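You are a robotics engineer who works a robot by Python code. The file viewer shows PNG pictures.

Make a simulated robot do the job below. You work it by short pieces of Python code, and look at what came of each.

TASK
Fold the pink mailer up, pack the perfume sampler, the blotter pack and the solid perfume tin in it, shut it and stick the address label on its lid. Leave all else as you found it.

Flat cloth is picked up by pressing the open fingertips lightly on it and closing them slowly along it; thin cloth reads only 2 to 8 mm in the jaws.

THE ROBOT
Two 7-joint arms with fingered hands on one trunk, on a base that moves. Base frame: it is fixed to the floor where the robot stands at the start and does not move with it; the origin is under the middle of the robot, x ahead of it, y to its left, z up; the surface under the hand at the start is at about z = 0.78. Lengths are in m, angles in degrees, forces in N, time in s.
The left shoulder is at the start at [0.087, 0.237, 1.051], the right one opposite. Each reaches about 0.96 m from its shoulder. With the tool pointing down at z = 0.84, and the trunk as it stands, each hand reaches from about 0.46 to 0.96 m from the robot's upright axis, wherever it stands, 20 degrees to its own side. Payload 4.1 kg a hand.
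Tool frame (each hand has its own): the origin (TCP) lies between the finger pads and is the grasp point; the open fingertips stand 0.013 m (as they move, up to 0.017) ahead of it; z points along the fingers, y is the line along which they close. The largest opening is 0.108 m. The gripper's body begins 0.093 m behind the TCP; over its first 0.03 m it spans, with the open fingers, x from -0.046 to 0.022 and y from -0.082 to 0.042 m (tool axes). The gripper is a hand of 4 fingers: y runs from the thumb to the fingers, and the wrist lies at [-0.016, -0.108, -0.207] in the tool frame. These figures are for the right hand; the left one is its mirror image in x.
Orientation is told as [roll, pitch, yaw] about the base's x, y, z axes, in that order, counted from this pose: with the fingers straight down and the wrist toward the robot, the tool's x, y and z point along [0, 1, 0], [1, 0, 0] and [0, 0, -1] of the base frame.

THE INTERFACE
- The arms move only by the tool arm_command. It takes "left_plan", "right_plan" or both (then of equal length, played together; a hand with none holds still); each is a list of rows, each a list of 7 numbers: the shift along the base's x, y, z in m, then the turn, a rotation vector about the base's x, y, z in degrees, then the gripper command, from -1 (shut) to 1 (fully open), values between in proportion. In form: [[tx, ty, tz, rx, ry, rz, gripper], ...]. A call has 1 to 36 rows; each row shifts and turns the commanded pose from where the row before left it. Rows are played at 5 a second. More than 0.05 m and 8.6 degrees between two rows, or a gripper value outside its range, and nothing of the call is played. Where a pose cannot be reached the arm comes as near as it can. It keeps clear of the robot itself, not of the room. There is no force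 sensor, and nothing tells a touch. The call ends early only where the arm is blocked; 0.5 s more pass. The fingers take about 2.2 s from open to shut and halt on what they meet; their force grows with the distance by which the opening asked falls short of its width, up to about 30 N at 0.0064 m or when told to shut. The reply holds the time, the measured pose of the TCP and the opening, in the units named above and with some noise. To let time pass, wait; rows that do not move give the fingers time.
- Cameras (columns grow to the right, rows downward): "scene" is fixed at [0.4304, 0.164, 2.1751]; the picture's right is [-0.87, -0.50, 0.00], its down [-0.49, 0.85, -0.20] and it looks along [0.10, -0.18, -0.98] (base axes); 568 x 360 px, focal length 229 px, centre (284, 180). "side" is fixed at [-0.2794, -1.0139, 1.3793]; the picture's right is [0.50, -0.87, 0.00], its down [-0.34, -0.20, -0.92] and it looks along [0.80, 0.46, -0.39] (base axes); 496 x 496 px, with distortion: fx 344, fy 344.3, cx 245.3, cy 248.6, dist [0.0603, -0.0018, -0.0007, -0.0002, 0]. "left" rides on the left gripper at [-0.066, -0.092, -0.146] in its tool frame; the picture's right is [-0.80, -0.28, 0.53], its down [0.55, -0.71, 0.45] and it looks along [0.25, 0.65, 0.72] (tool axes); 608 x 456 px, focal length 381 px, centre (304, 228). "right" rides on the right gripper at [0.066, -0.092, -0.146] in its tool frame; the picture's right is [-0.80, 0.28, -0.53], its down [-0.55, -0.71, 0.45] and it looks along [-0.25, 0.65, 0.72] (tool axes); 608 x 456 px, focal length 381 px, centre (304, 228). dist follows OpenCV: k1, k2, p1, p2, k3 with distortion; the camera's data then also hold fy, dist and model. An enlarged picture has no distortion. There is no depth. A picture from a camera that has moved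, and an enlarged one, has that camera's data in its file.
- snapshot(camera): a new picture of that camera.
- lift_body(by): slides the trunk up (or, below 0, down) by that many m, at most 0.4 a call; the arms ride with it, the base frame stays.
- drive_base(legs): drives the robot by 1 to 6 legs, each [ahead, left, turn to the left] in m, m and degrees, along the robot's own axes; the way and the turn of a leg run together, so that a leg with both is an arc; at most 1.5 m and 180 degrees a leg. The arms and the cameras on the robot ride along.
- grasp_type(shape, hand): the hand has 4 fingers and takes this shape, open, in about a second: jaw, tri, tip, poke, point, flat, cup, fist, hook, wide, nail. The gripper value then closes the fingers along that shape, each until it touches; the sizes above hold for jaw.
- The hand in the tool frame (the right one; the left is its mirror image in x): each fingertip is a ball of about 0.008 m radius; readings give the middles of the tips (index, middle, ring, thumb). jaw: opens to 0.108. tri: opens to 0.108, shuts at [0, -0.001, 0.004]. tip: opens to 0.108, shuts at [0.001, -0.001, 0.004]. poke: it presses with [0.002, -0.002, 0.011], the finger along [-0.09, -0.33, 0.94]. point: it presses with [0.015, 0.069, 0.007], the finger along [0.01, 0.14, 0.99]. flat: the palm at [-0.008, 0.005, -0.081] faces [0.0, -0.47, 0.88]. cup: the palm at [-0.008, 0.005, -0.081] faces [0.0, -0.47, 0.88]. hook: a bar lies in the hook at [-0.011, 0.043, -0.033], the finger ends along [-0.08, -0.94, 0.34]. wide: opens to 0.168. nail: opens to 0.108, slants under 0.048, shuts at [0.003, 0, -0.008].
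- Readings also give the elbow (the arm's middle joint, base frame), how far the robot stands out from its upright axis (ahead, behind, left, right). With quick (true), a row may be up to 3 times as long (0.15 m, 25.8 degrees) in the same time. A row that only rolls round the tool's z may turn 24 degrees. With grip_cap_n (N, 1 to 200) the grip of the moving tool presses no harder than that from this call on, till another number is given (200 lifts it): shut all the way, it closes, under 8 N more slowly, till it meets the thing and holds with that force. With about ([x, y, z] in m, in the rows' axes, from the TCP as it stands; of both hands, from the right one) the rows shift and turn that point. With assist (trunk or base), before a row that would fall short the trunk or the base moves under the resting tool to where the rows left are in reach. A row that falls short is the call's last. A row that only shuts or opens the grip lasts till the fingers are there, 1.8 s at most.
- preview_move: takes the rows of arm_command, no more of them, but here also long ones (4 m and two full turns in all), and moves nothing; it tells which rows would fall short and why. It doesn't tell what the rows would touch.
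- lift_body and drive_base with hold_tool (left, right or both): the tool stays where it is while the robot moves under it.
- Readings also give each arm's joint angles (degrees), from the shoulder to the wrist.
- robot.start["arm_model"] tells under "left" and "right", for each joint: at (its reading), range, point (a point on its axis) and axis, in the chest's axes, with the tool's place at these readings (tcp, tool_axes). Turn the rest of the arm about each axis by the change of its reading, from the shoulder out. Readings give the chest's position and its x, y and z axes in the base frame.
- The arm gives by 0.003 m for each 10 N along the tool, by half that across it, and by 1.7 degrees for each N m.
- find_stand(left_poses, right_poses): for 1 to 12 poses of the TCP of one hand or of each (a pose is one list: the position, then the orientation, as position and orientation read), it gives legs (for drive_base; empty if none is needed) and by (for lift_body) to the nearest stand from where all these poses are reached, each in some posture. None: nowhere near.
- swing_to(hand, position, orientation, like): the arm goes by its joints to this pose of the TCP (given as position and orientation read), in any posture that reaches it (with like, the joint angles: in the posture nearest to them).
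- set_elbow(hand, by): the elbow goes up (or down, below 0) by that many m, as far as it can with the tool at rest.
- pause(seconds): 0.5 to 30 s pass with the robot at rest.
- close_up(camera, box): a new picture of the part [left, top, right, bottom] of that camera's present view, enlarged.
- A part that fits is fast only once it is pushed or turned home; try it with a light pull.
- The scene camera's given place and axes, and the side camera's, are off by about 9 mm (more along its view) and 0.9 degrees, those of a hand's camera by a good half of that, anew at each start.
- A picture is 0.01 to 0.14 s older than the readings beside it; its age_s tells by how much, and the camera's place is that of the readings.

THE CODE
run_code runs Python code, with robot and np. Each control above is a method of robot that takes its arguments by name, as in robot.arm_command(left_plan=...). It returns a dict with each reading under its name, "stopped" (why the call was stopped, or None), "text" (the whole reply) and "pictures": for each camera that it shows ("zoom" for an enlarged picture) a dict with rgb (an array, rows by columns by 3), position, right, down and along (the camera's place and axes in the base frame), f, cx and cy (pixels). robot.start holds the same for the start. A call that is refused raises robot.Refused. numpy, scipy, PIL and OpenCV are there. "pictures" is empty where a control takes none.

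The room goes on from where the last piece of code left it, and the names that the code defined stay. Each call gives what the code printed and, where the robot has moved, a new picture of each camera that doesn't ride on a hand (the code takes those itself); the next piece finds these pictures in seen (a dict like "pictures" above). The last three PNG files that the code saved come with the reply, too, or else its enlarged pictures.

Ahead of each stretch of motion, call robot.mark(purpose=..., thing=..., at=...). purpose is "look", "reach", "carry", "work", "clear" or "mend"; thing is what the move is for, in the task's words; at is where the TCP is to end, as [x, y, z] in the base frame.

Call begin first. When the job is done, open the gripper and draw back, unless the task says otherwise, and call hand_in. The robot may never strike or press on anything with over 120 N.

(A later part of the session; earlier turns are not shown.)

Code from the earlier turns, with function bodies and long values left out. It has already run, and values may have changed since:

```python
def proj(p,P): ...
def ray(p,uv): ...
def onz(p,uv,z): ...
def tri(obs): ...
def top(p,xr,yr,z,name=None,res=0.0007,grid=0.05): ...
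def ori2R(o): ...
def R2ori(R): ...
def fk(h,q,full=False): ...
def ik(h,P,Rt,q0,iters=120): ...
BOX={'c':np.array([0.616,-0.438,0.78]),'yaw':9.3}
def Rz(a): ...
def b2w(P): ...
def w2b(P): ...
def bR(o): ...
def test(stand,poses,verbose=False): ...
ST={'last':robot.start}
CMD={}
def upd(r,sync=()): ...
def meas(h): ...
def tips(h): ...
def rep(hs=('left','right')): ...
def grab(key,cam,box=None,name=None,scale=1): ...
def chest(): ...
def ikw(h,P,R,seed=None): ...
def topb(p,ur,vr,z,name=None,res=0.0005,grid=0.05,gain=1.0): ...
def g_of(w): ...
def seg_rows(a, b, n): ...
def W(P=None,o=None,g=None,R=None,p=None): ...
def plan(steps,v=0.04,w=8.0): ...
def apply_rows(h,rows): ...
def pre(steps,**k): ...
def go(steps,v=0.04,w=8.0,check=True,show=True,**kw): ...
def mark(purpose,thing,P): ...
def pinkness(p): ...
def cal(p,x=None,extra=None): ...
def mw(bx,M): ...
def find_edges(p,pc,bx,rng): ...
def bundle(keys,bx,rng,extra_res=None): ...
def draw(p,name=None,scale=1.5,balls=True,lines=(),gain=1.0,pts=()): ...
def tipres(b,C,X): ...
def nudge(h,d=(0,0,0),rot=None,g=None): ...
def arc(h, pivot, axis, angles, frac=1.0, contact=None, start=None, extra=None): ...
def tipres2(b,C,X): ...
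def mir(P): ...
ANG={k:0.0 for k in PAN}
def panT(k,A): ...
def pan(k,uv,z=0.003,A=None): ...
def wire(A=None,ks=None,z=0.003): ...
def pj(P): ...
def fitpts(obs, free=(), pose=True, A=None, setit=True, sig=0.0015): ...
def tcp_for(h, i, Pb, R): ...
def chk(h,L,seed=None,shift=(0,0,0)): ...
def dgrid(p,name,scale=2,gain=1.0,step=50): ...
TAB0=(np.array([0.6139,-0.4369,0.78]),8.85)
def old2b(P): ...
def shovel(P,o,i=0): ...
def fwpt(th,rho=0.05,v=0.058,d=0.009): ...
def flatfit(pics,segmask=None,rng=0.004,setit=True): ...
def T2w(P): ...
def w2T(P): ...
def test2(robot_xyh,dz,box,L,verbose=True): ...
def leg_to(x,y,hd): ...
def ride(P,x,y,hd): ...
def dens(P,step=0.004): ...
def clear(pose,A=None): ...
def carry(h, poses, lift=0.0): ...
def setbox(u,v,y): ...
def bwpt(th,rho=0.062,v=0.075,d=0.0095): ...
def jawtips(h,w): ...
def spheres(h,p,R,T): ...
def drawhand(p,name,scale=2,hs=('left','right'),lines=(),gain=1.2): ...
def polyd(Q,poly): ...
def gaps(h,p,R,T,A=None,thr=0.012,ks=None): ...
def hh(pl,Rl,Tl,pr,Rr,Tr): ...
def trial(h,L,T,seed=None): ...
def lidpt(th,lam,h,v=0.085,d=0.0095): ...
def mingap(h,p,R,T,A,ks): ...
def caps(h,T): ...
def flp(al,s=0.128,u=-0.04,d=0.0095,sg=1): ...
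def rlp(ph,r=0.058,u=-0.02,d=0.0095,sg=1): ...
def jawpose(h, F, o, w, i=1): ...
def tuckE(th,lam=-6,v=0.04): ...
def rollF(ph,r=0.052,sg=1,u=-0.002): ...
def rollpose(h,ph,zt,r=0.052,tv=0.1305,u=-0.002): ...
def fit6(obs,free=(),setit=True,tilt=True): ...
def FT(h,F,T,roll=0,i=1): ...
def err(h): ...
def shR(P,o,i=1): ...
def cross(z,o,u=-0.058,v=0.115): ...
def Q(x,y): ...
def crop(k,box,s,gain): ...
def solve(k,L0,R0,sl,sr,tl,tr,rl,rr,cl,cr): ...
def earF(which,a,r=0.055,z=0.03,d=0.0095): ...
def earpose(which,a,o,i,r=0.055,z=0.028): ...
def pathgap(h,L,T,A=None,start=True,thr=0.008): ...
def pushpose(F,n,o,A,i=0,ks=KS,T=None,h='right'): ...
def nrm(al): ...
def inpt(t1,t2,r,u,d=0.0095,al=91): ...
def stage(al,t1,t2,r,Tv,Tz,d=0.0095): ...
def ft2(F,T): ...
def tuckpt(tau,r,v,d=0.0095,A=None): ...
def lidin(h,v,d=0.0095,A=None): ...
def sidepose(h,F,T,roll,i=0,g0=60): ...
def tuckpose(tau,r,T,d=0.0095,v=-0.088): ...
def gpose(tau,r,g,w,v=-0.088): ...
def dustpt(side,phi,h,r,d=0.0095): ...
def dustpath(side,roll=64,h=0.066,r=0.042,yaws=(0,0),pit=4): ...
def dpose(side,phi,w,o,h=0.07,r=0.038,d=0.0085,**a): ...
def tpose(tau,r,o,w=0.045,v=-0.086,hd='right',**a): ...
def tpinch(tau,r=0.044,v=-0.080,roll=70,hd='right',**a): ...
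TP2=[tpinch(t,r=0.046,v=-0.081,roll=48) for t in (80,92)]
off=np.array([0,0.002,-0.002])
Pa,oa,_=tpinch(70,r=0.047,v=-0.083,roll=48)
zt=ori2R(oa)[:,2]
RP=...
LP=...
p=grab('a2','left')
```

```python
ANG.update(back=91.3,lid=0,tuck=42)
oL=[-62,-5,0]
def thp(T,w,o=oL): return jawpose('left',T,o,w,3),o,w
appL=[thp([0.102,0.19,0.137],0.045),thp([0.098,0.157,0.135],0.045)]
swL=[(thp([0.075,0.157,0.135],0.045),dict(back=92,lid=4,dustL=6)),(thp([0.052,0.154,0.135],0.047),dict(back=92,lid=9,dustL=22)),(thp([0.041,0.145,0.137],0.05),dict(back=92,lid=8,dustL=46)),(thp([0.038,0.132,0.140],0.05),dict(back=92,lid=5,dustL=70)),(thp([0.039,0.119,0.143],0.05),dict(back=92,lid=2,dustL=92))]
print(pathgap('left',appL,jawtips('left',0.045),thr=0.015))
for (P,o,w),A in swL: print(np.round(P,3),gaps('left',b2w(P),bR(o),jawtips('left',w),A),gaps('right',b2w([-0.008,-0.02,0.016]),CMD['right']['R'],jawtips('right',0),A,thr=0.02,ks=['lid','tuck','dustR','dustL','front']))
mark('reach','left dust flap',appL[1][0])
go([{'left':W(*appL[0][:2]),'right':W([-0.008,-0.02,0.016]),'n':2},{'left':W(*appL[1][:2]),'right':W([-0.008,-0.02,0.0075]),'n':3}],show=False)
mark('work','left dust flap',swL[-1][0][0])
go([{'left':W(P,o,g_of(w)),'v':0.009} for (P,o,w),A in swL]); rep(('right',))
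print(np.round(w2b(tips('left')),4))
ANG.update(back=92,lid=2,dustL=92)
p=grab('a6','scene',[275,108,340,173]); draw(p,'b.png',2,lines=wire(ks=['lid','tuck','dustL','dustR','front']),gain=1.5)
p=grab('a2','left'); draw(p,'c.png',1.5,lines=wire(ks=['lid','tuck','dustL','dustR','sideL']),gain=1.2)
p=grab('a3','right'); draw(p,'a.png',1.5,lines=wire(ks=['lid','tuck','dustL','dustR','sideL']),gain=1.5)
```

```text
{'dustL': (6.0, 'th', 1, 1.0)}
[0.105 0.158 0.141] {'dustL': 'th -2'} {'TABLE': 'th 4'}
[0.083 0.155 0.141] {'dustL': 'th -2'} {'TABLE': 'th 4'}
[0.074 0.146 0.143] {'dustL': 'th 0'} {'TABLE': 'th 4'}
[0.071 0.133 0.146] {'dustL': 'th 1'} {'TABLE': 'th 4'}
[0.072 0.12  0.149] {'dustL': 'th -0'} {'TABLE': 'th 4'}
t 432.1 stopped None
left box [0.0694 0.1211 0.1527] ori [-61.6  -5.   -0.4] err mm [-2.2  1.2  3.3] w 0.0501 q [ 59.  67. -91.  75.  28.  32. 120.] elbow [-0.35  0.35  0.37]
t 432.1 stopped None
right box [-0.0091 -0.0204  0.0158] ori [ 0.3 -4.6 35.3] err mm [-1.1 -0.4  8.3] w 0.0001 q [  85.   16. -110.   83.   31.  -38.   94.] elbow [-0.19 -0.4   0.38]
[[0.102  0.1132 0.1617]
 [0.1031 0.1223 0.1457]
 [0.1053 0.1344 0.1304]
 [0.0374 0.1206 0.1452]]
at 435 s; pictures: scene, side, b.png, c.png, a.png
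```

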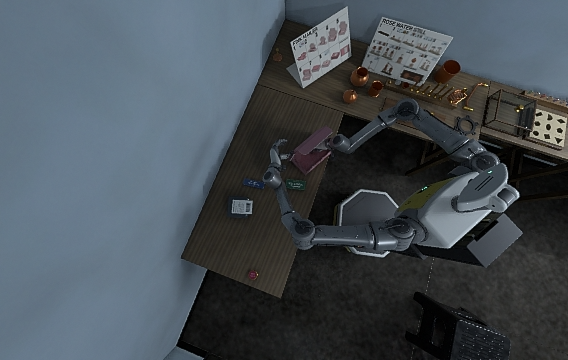

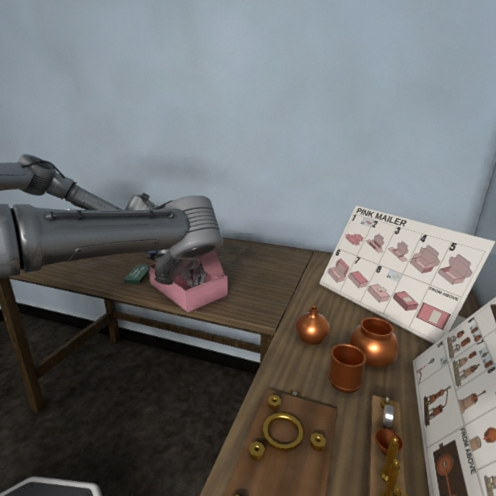

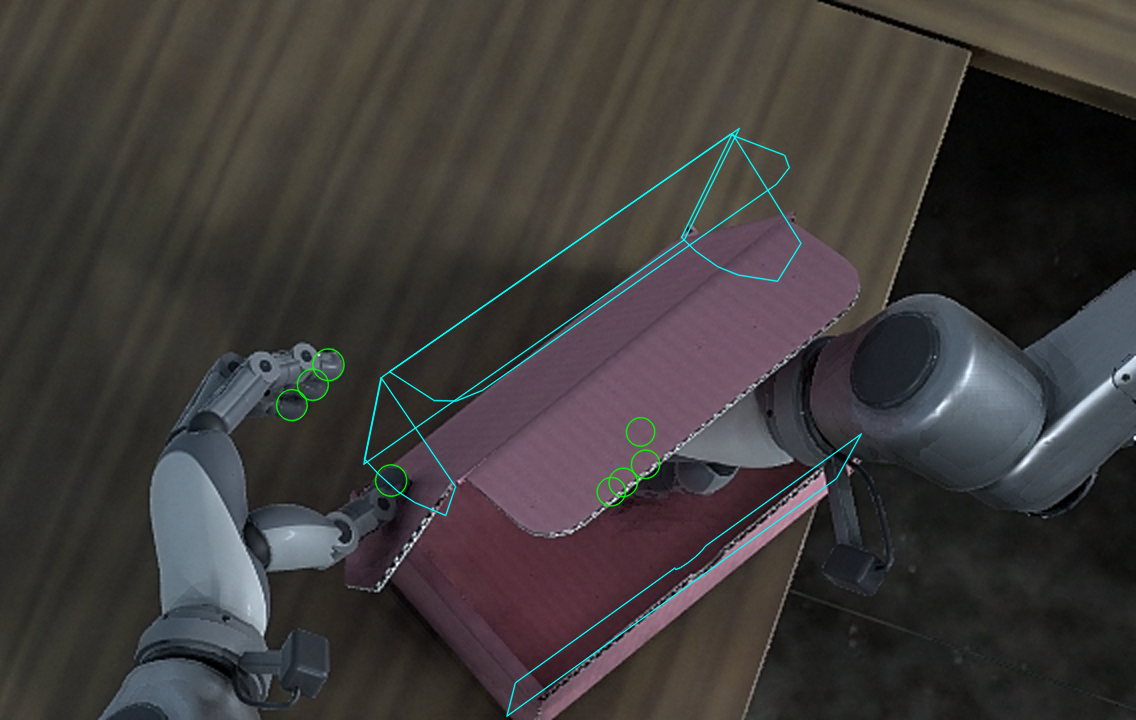

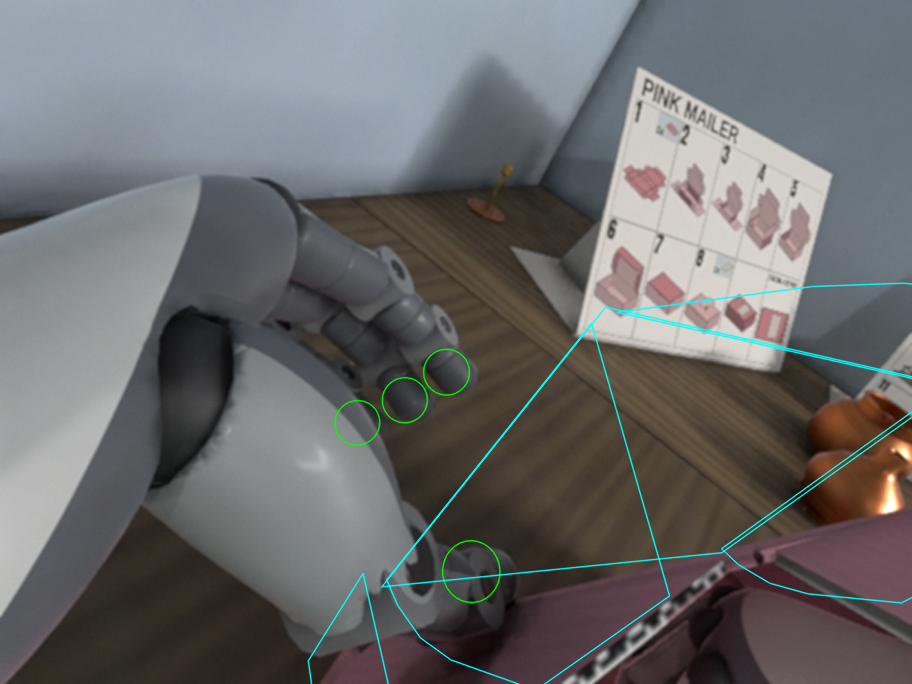

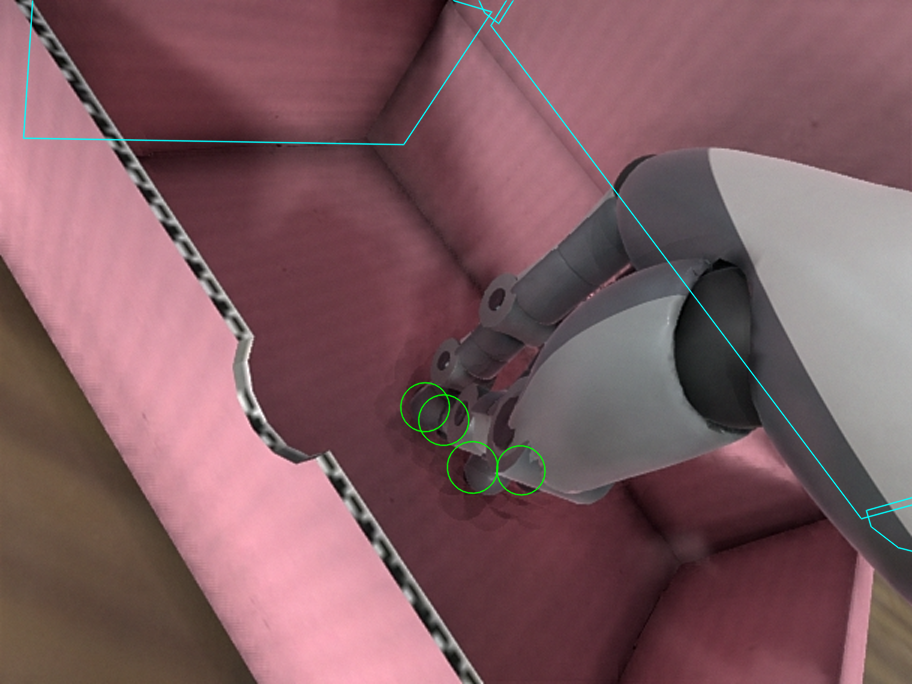

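```python
p=grab('a6','scene',[275,115,345,185]); draw(p,'b.png',2.5,balls=False,gain=1.6)
p=grab('a8','side',[135,200,255,320]); draw(p,'c.png',2,balls=False,gain=1.2)
p=grab('a3','right'); draw(p,'a.png',2,balls=False,gain=1.5)
```

```text
at 437 s; pictures: b.png, c.png, a.png
```

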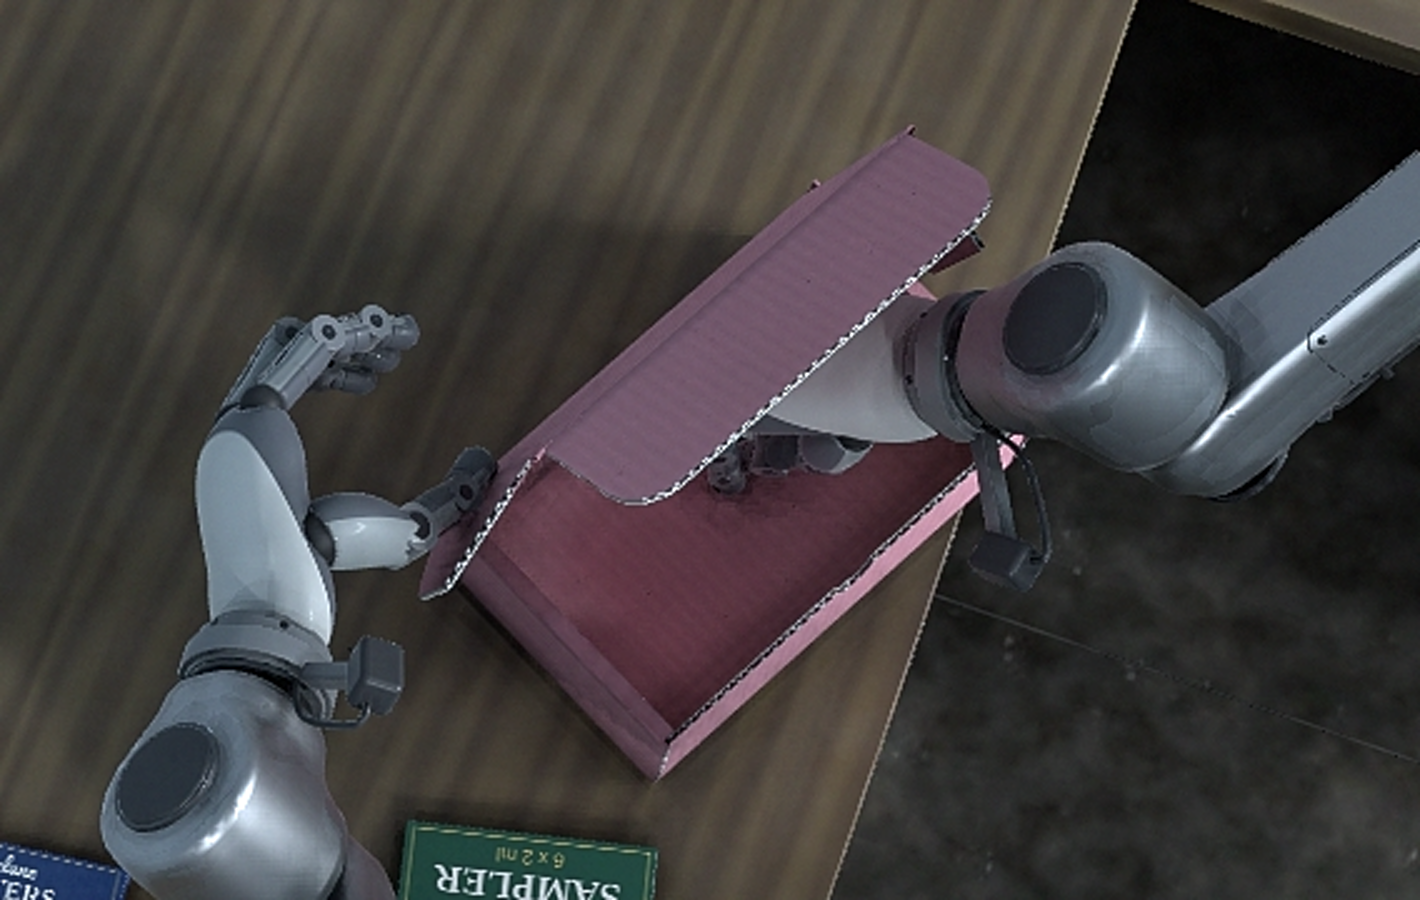

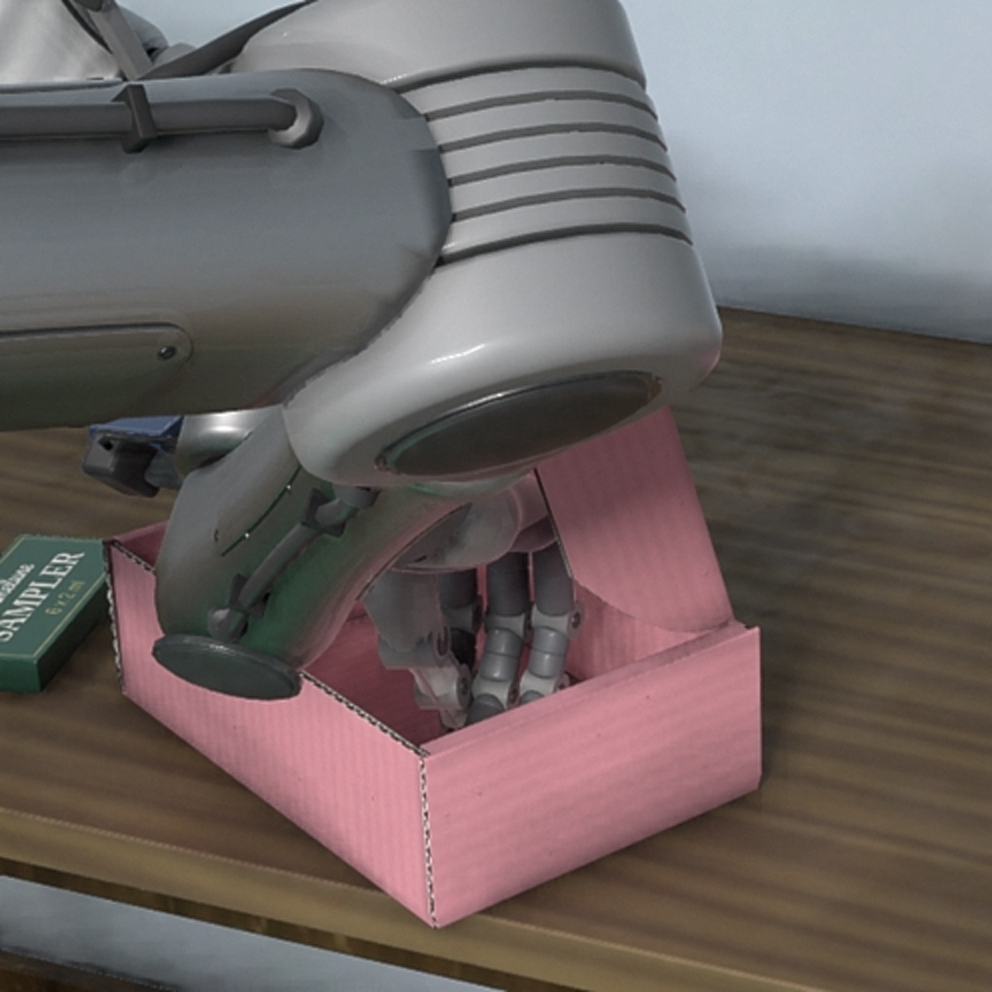

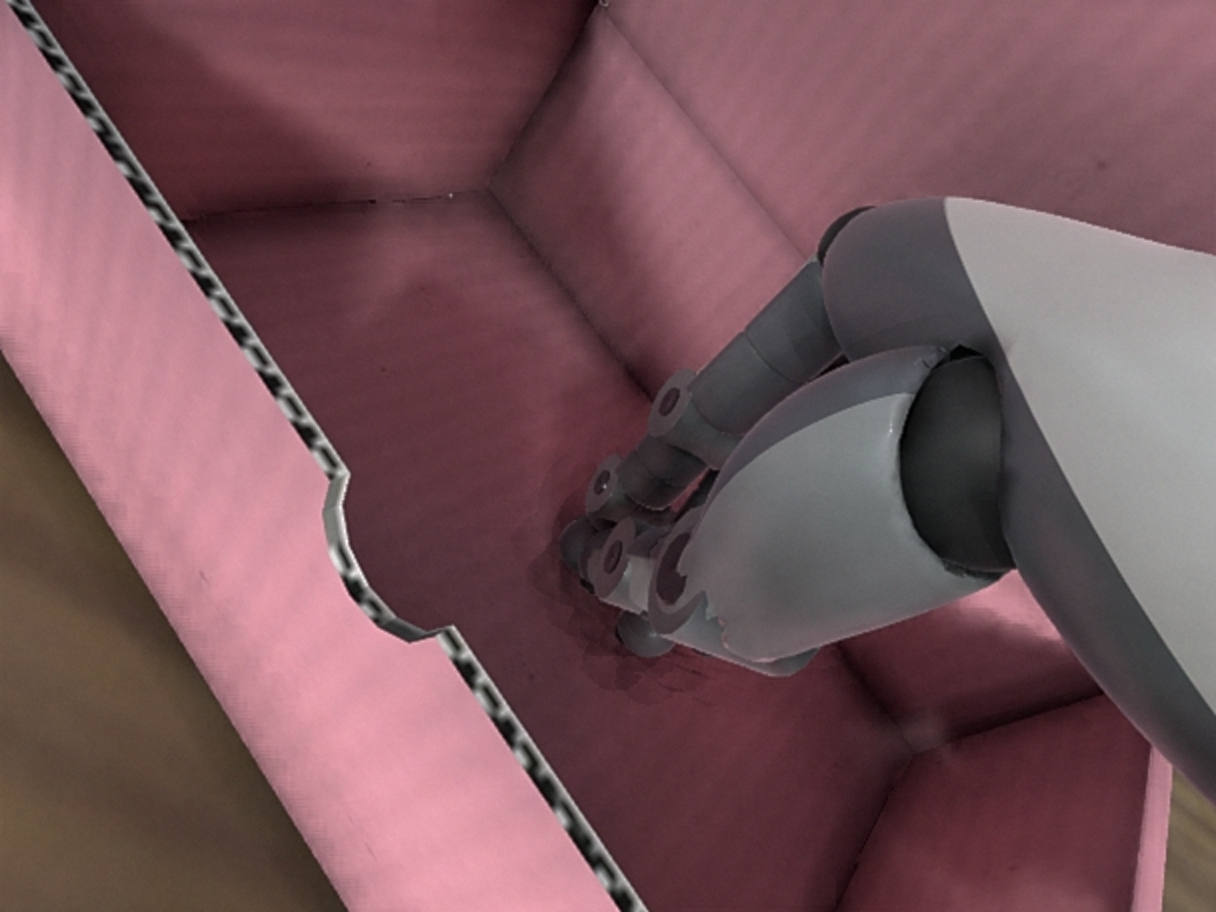

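```python
obs=[('a8','front',(-0.1488,0.119),0.0015,(110,543),2),
('a8','front',(-0.1488,-0.119),0.0015,(424,756),2),
('a8','sideR',(0.0785,-0.1935),0.0,(760,628),2),
('a8','sideR',(0.0785,-0.12),0.0,(760,783),2),
('a8','dustR',(0.216,-0.1732),0.0,(573,580),2),
('a6','front',(-0.1488,0.119),0.0015,(668,741),2.5),
('a6','lid',(0.2993,-0.1112),0.0,(912,128),2.5),
('a6','lid',(0.2993,0.1112),0.0,(543,449),2.5),
('a6','dustL',(0.2705,0.1732),0.0015,(446,592),2.5),
('a6','dustL',(0.216,0.1732),0.0015,(421,599),2.5),
('a6','tuck',(0.3648,0.088),0.0015,(655,499),2.5),
('a6','dustR',(0.2705,-0.1732),0.0015,(983,246),2.5),
('a3','front',(-0.1488,0.0105),0.003,(348,473),2),
('a3','front',(-0.1488,-0.0105),0.003,(455,627),2),
('a3','floor',(0.0755,0.1125),0.003,(490,187),2),
('a3','floor',(0.0755,-0.1125),0.003,(915,752),2),
]
ANG.update(back=92,lid=15,dustL=15)
x=fit6(obs,('lid','dustR','dustL','tuck','front'),setit=True,tilt=False)
print(w2T(BOX['c']),BOX['yaw']-TAB0[1]); rep()
print(gaps('left',*meas('left'),ST['last']['left_fingertips']),gaps('right',*meas('right'),ST['last']['right_fingertips'],thr=0.025))
print(np.round([w2T(b2w(c))[:2] for c in [(-0.078,-0.121,0),(-0.078,0.121,0)]],3))
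```

```text
shift mm [-15.    0.9  -0. ] yaw 5.93 roll -0.00 pitch 0.00 {'lid': 13.9, 'dustR': 86.4, 'dustL': 18.2, 'tuck': 42.7, 'front': 90.2} rms 2.1 max 7.1 at 10
[-0.0732  0.1301  0.    ] -26.64041035657275
t 432.1 stopped None
left box [0.0964 0.1109 0.1527] ori [-61.6  -5.   -6.3] err mm [-2.1  1.4  3.3] w 0.0501 q [ 59.  67. -91.  75.  28.  32. 120.] elbow [-0.3   0.38  0.37]
right box [ 0.0037 -0.0217  0.0158] ori [ 0.3 -4.6 29.4] err mm [-1.1 -0.3  8.3] w 0.0001 q [  85.   16. -110.   83.   31.  -38.   94.] elbow [-0.21 -0.38  0.38]
{'lid': 'th 1', 'dustL': 'th 1'} {'floor': 'f0 0', 'back': 'f2 22', 'lid': 'f2 16', 'dustR': 'neck 25', 'TABLE': 'f0 3'}
[[-0.197  0.057]
 [-0.089  0.273]]
at 437 s; pictures: none, as the robot has not moved
```

```python
oL=[-62,-5,-2]
def thp(T,w,o=None): o=o or oL; return jawpose('left',T,o,w,3),o,w
bk=[thp([0.092,0.124,0.143],0.048,[-62,-5,-5]),thp([0.094,0.159,0.135],0.045)]
mark('mend','left dust flap',bk[1][0])
go([{'left':W(P,o,g_of(w)),'v':0.015} for P,o,w in bk[:1]]+[{'left':W(*bk[1][:2],g_of(0.045)),'right':nudge('right',(0,0,-0.0055)),'n':3}])
ANG.update(lid=0,dustL=2)
p=grab('a6','scene',[275,115,345,185]); draw(p,'b.png',2.5,lines=wire(ks=['lid','tuck','dustL','dustR','front','sideL']),gain=1.6)
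p=grab('a8','side',[135,200,255,320]); draw(p,'c.png',1.5,lines=wire(ks=['lid','tuck','dustL','dustR','front','sideR']),gain=1.2)
p=grab('a2','left'); draw(p,'a.png',1.5,lines=wire(ks=['lid','tuck','dustL','dustR','sideL']),gain=1.2)
```

```text
t 439.0 stopped None
left box [0.1244 0.159  0.1415] ori [-61.8  -5.1  -2. ] err mm [ 0.1 -0.2  0.6] w 0.0453 q [ 58.  65. -92.  66.  29.  36. 122.] elbow [-0.3   0.37  0.36]
right box [ 0.0074 -0.0232  0.0149] ori [ 0.4 -5.  29. ] err mm [ 2.6 -1.7 12.9] w 0.0001 q [  84.   16. -110.   83.   30.  -38.   94.] elbow [-0.21 -0.38  0.37]
at 442 s; pictures: scene, side, b.png, c.png, a.png
```

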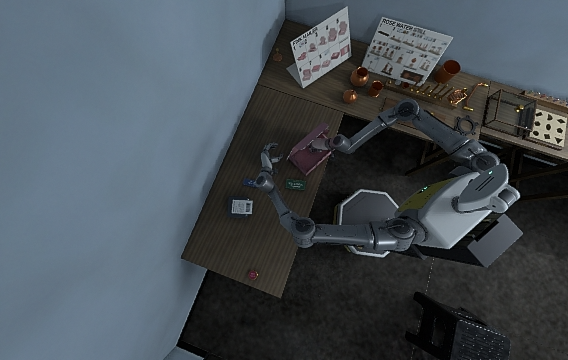

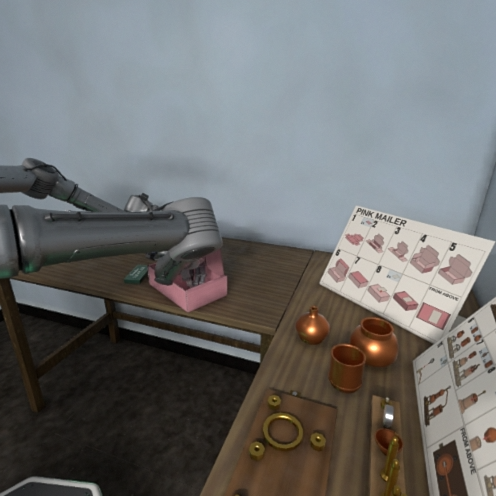

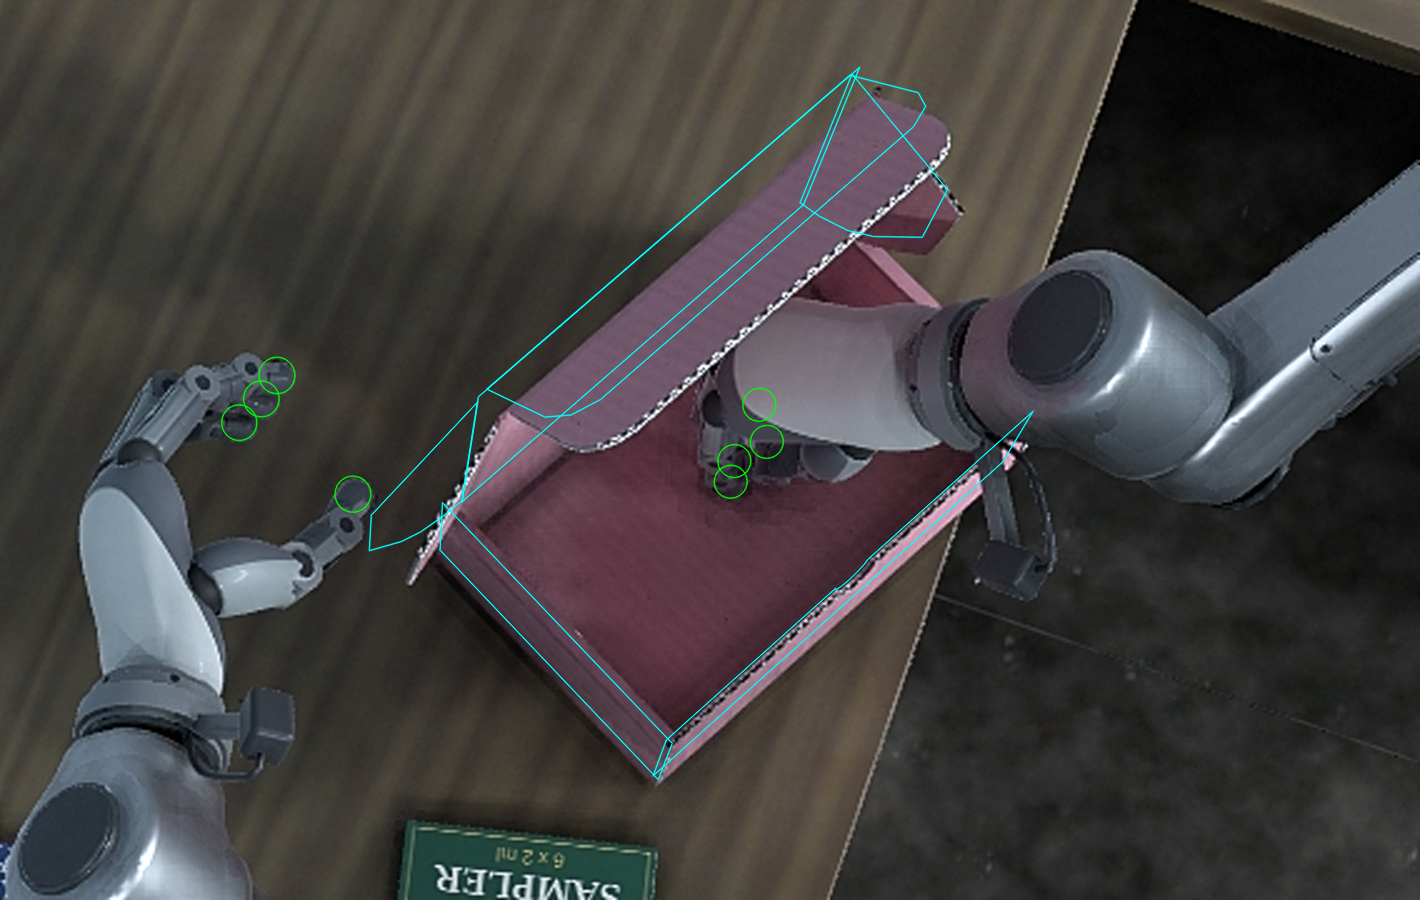

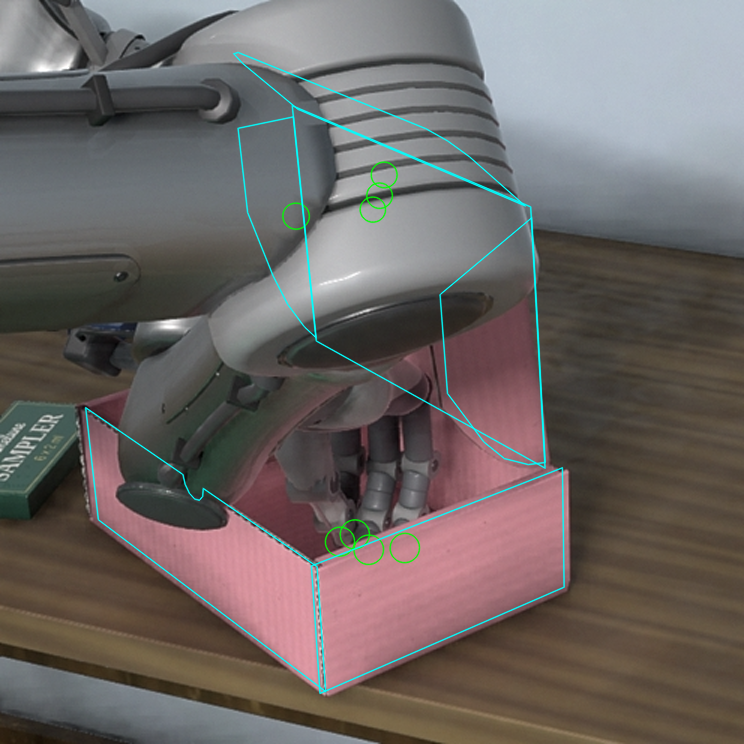

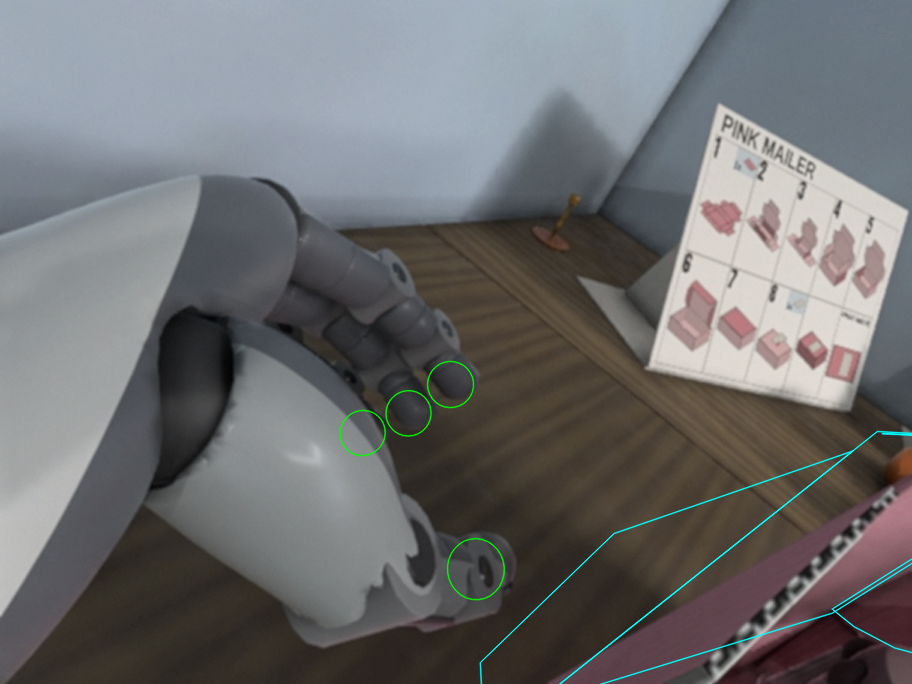

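```python
obs=[('a8','front',(-0.1488,0.119),0.0015,(82,406),1.5),
('a8','front',(-0.1488,-0.119),0.0015,(318,566),1.5),
('a8','sideR',(0.0785,-0.1935),0.0,(568,471),1.5),
('a8','sideR',(0.0785,-0.12),0.0,(569,588),1.5),
('a6','front',(-0.1488,0.119),0.0015,(669,742),2.5),
('a6','lid',(0.2993,-0.1112),0.0,(878,89),2.5),
('a6','lid',(0.2993,0.1112),0.0,(505,411),2.5),
('a6','dustL',(0.2705,0.1732),0.0015,(420,558),2.5),
('a6','dustL',(0.216,0.1732),0.0015,(410,583),2.5),
('a6','dustR',(0.2705,-0.1732),0.0015,(961,212),2.5),
('a6','dustR',(0.216,-0.1732),0.003,(924,254),2.5),
]
ANG.update(back=92,lid=4,dustL=22)
x=fit6(obs,('lid','dustR','dustL'),setit=True,tilt=False)
def dp(phi,w,r,lid,h=0.064,o=None,pp=False):
    o=o or oL; sv=dict(ANG); ANG.update(lid=lid); F,n,A=dustpt('L',phi,h,r,0.009); ANG.update(sv)
    return (pushpose(F,n,o,A,3,['dustL'],jawtips('left',w),'left') if pp else jawpose('left',F,o,w,3)),o,w,A
SW=[dp(ANG['dustL']-8,0.045,0.048,ANG['lid'],pp=True),dp(42,0.048,0.046,9,pp=True),dp(62,0.05,0.042,8),dp(80,0.05,0.037,5),dp(98,0.05,0.033,3)]
for P,o,w,A in SW: print(A['dustL'],np.round(P+ori2R(o)@jawtips('left',w)[3],3),gaps('left',b2w(P),bR(o),jawtips('left',w),A),gaps('right',*meas('right'),ST['last']['right_fingertips'],A,thr=0.02,ks=['lid','tuck','dustR','dustL']))
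```

```text
shift mm [ 0.4 -0.8  0. ] yaw 0.15 roll 0.00 pitch 0.00 {'lid': 5.8, 'dustR': 88.8, 'dustL': 18.1} rms 1.0 max 2.6 at 6
10.13551372638221 [0.069 0.16  0.137] {'dustL': 'th 0'} {'lid': 'f2 18', 'TABLE': 'f0 3'}
42 [0.039 0.151 0.132] {'dustL': 'th 0'} {'lid': 'f2 16', 'TABLE': 'f0 3'}
62 [0.031 0.138 0.131] {'dustL': 'th -1'} {'lid': 'f2 17', 'TABLE': 'f0 3'}
80 [0.032 0.126 0.133] {'dustL': 'th -1'} {'lid': 'f2 18', 'TABLE': 'f0 3'}
98 [0.035 0.115 0.134] {'dustL': 'th -1'} {'lid': 'f2 19', 'TABLE': 'f0 3'}
at 442 s; pictures: none, as the robot has not moved
```

```python
mark('work','left dust flap',SW[3][0])
go([{'left':W(SW[0][0],SW[0][1],g_of(0.045)),'v':0.02}]+[{'left':W(P,o,g_of(w)),'v':0.009} for P,o,w,A in SW[1:4]]); rep(('right',))
print(np.round(w2b(tips('left')),4))
ANG.update(lid=6,dustL=80)
p=grab('a6','scene',[275,115,345,185]); draw(p,'b.png',2.5,lines=wire(ks=['lid','tuck','dustL','dustR','front','sideL']),gain=1.6)
p=grab('a2','left'); draw(p,'a.png',1.5,lines=wire(ks=['lid','tuck','dustL','dustR','sideL']),gain=1.2)
```

```text
t 444.9 stopped None
left box [0.0619 0.128  0.1418] ori [-61.8  -5.2  -2.4] err mm [-2.4  2.3  2.8] w 0.0504 q [ 51.  72. -83.  87.  33.  23. 111.] elbow [-0.34  0.41  0.36]
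t 444.9 stopped None
right box [ 0.0041 -0.0203  0.0173] ori [ 0.4 -5.  29.2] err mm [-0.3  0.3 15.3] w 0.0001 q [  84.   16. -110.   83.   30.  -38.   94.] elbow [-0.21 -0.38  0.37]
[[0.0927 0.1188 0.1503]
 [0.0957 0.1273 0.134 ]
 [0.0975 0.1397 0.1203]
 [0.0274 0.1287 0.1349]]
at 447 s; pictures: scene, side, b.png, a.png
```

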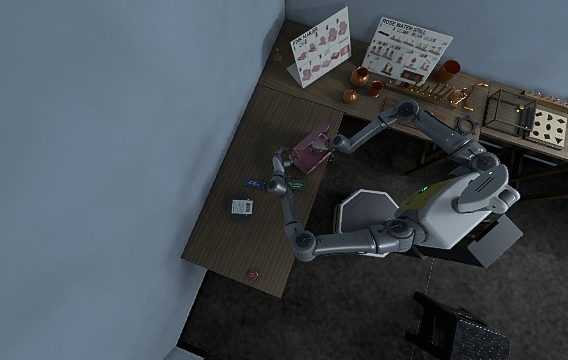

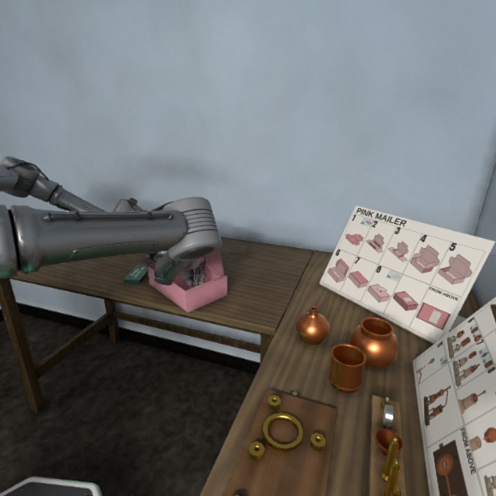

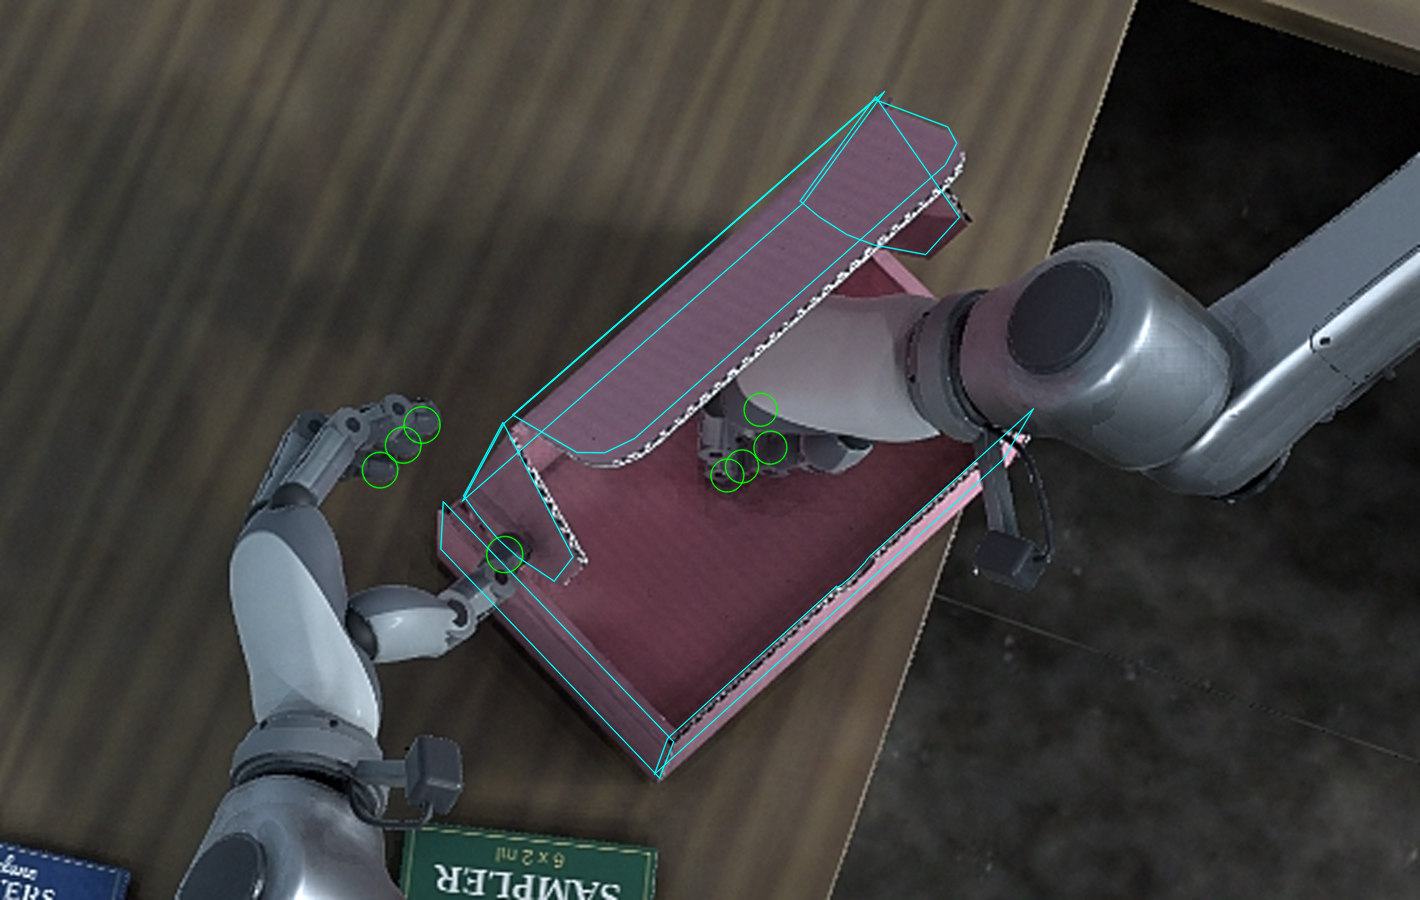

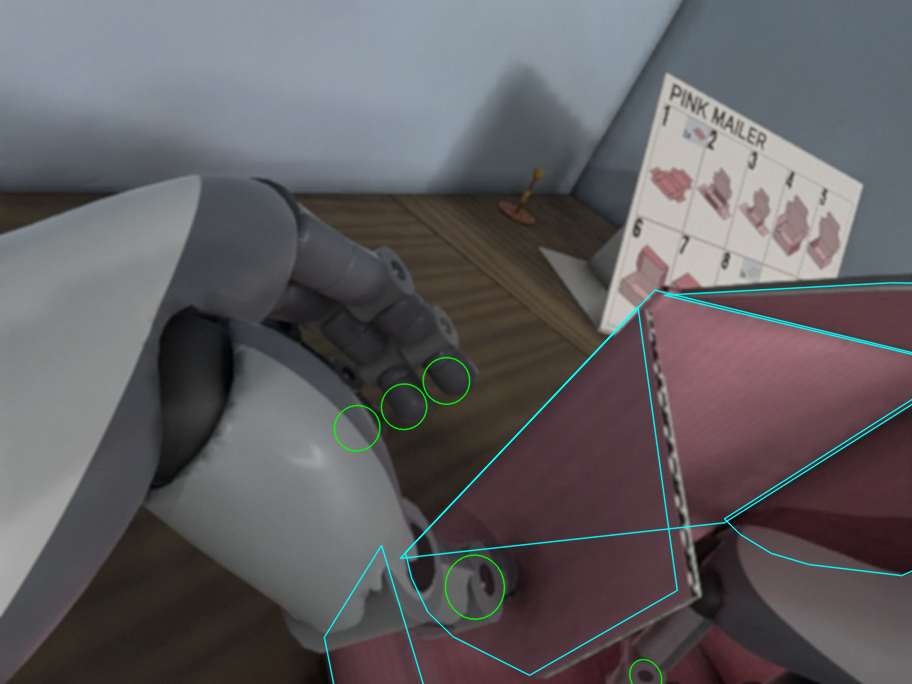

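```python
SW=[dp(100,0.05,0.034,5),dp(122,0.046,0.031,5),dp(146,0.032,0.033,4,o=[-62,-6,-1]),dp(166,0.012,0.036,4,o=[-62,-6,0])]
for P,o,w,A in SW: print(A['dustL'],np.round(P+ori2R(o)@jawtips('left',w)[3],3),gaps('left',b2w(P),bR(o),jawtips('left',w),A),gaps('right',*meas('right'),ST['last']['right_fingertips'],A,thr=0.02,ks=['dustL']),hh(b2w(P),bR(o),jawtips('left',w),*meas('right'),ST['last']['right_fingertips']))
off=np.array([0.0015,-0.002,-0.002])
mark('work','left dust flap',SW[-1][0])
go([{'left':W(P+off,o,g_of(w)),'v':0.007} for P,o,w,A in SW]+[{'left':W(SW[-1][0]+off+[0.002,-0.001,0],SW[-1][1],-1),'n':3}],grip_cap_n=14); rep(('right',))
print(np.round(w2b(tips('left')),4))
ANG.update(lid=4,dustL=171)
p=grab('a6','scene',[275,115,345,185]); draw(p,'b.png',2.5,lines=wire(ks=['lid','tuck','dustL','dustR','front','sideL']),gain=1.6)
p=grab('a2','left'); draw(p,'a.png',1.5,lines=wire(ks=['lid','tuck','dustL','dustR','sideL']),gain=1.2)
```

```text
100 [0.031 0.114 0.133] {'dustL': 'th -1'} {'TABLE': 'f0 4'} th-f0 100
122 [0.035 0.102 0.133] {'dustL': 'th -0'} {'TABLE': 'f0 4'} th-f0 89
146 [0.042 0.088 0.134] {'dustL': 'th -0'} {'TABLE': 'f0 4'} th-f0 79
166 [0.05  0.078 0.135] {'lid': 'f0 2', 'dustL': 'th -1'} {'TABLE': 'f0 4'} th-f0 73
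t 451.6 stopped None
left box [0.0695 0.0766 0.1383] ori [-62.   -6.1  -0.2] err mm [ 1.4 -0.9  2.4] w 0.0206 q [ 45.  68. -72.  92.  35.  12. 105.] elbow [-0.34  0.41  0.33]
t 451.6 stopped None
right box [ 0.0064 -0.0224  0.0159] ori [ 0.5 -5.  29.1] err mm [ 2.1 -1.8 13.9] w 0.0001 q [  84.   16. -110.   83.   30.  -38.   94.] elbow [-0.21 -0.38  0.37]
[[0.0826 0.0701 0.1452]
 [0.0883 0.0786 0.1301]
 [0.0849 0.0896 0.1155]
 [0.0567 0.0745 0.1363]]
at 454 s; pictures: scene, side, b.png, a.png
```

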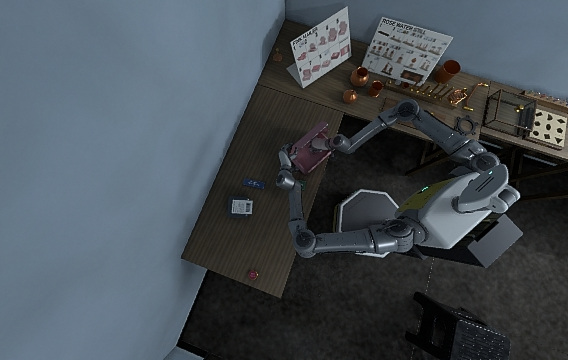

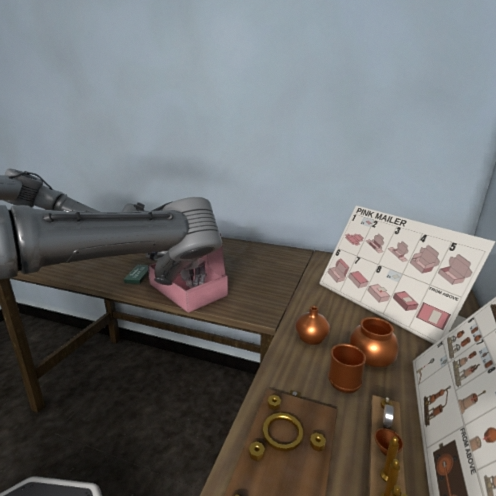

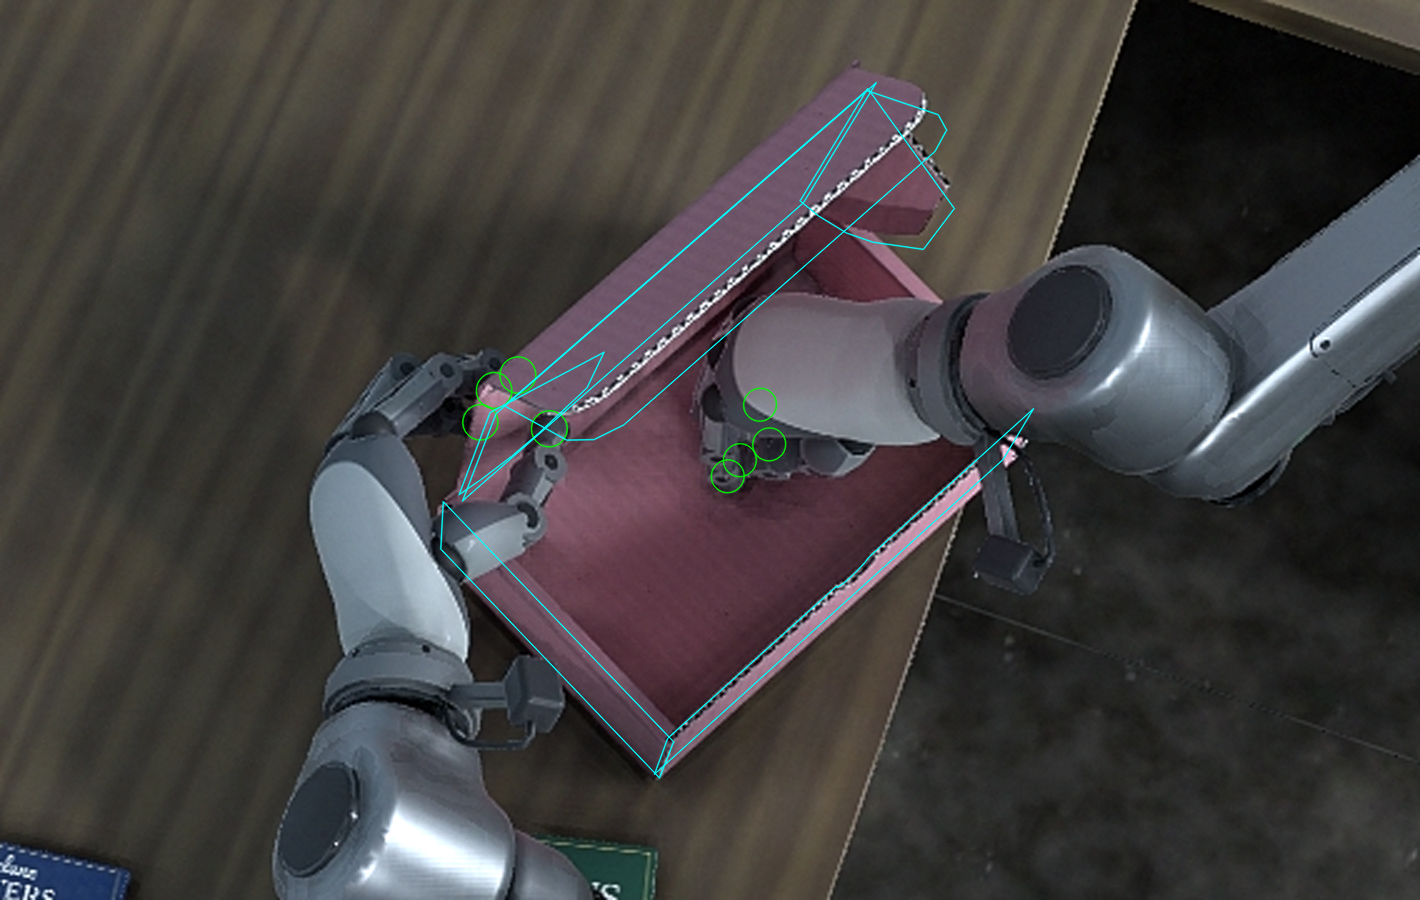

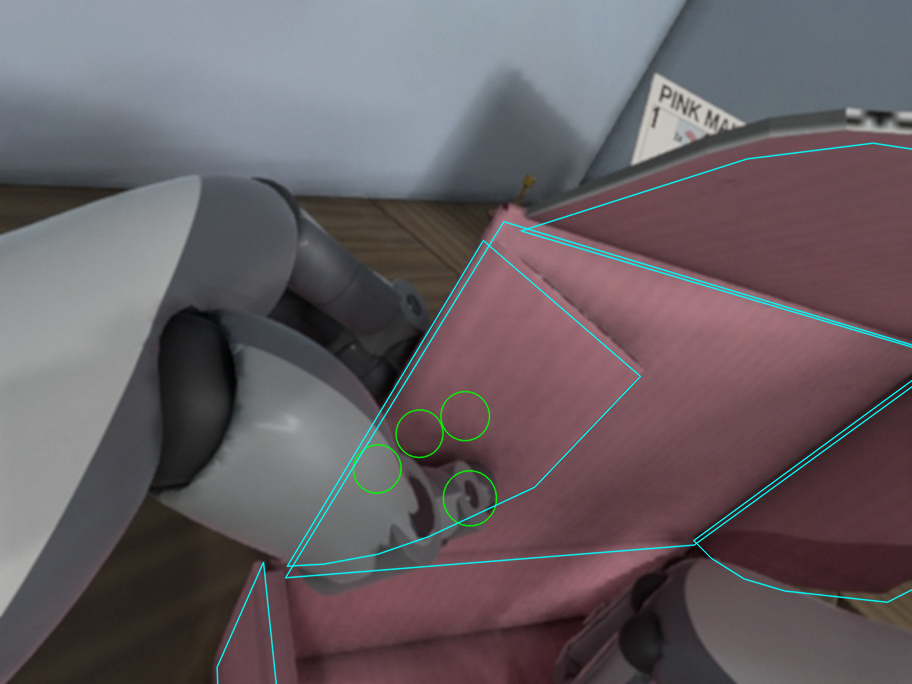

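```python
go([{'left':{'g':-1},'n':2}],grip_cap_n=26)
print(np.round(w2b(tips('left')),4))
p=grab('s1','scene',[222,168,282,222]); draw(p,'a.png',2.5,balls=False,gain=1.6)
p=grab('s2','scene',[229,258,279,290]); draw(p,'b.png',2,balls=False,gain=1.8)
p=grab('s3','side',[0,215,83,298]); draw(p,'c.png',2,balls=False,gain=1.3)
```

```text
t 456.8 stopped None
left box [0.0673 0.0777 0.1378] ori [-62.   -6.1  -0.2] err mm [-0.8  0.2  1.9] w 0.0062 q [ 45.  68. -72.  92.  35.  12. 105.] elbow [-0.34  0.4   0.33]
[[0.0749 0.0699 0.1458]
 [0.0786 0.08   0.1284]
 [0.0795 0.0901 0.1151]
 [0.0587 0.0755 0.1373]]
at 459 s; pictures: scene, side, a.png, b.png, c.png
```

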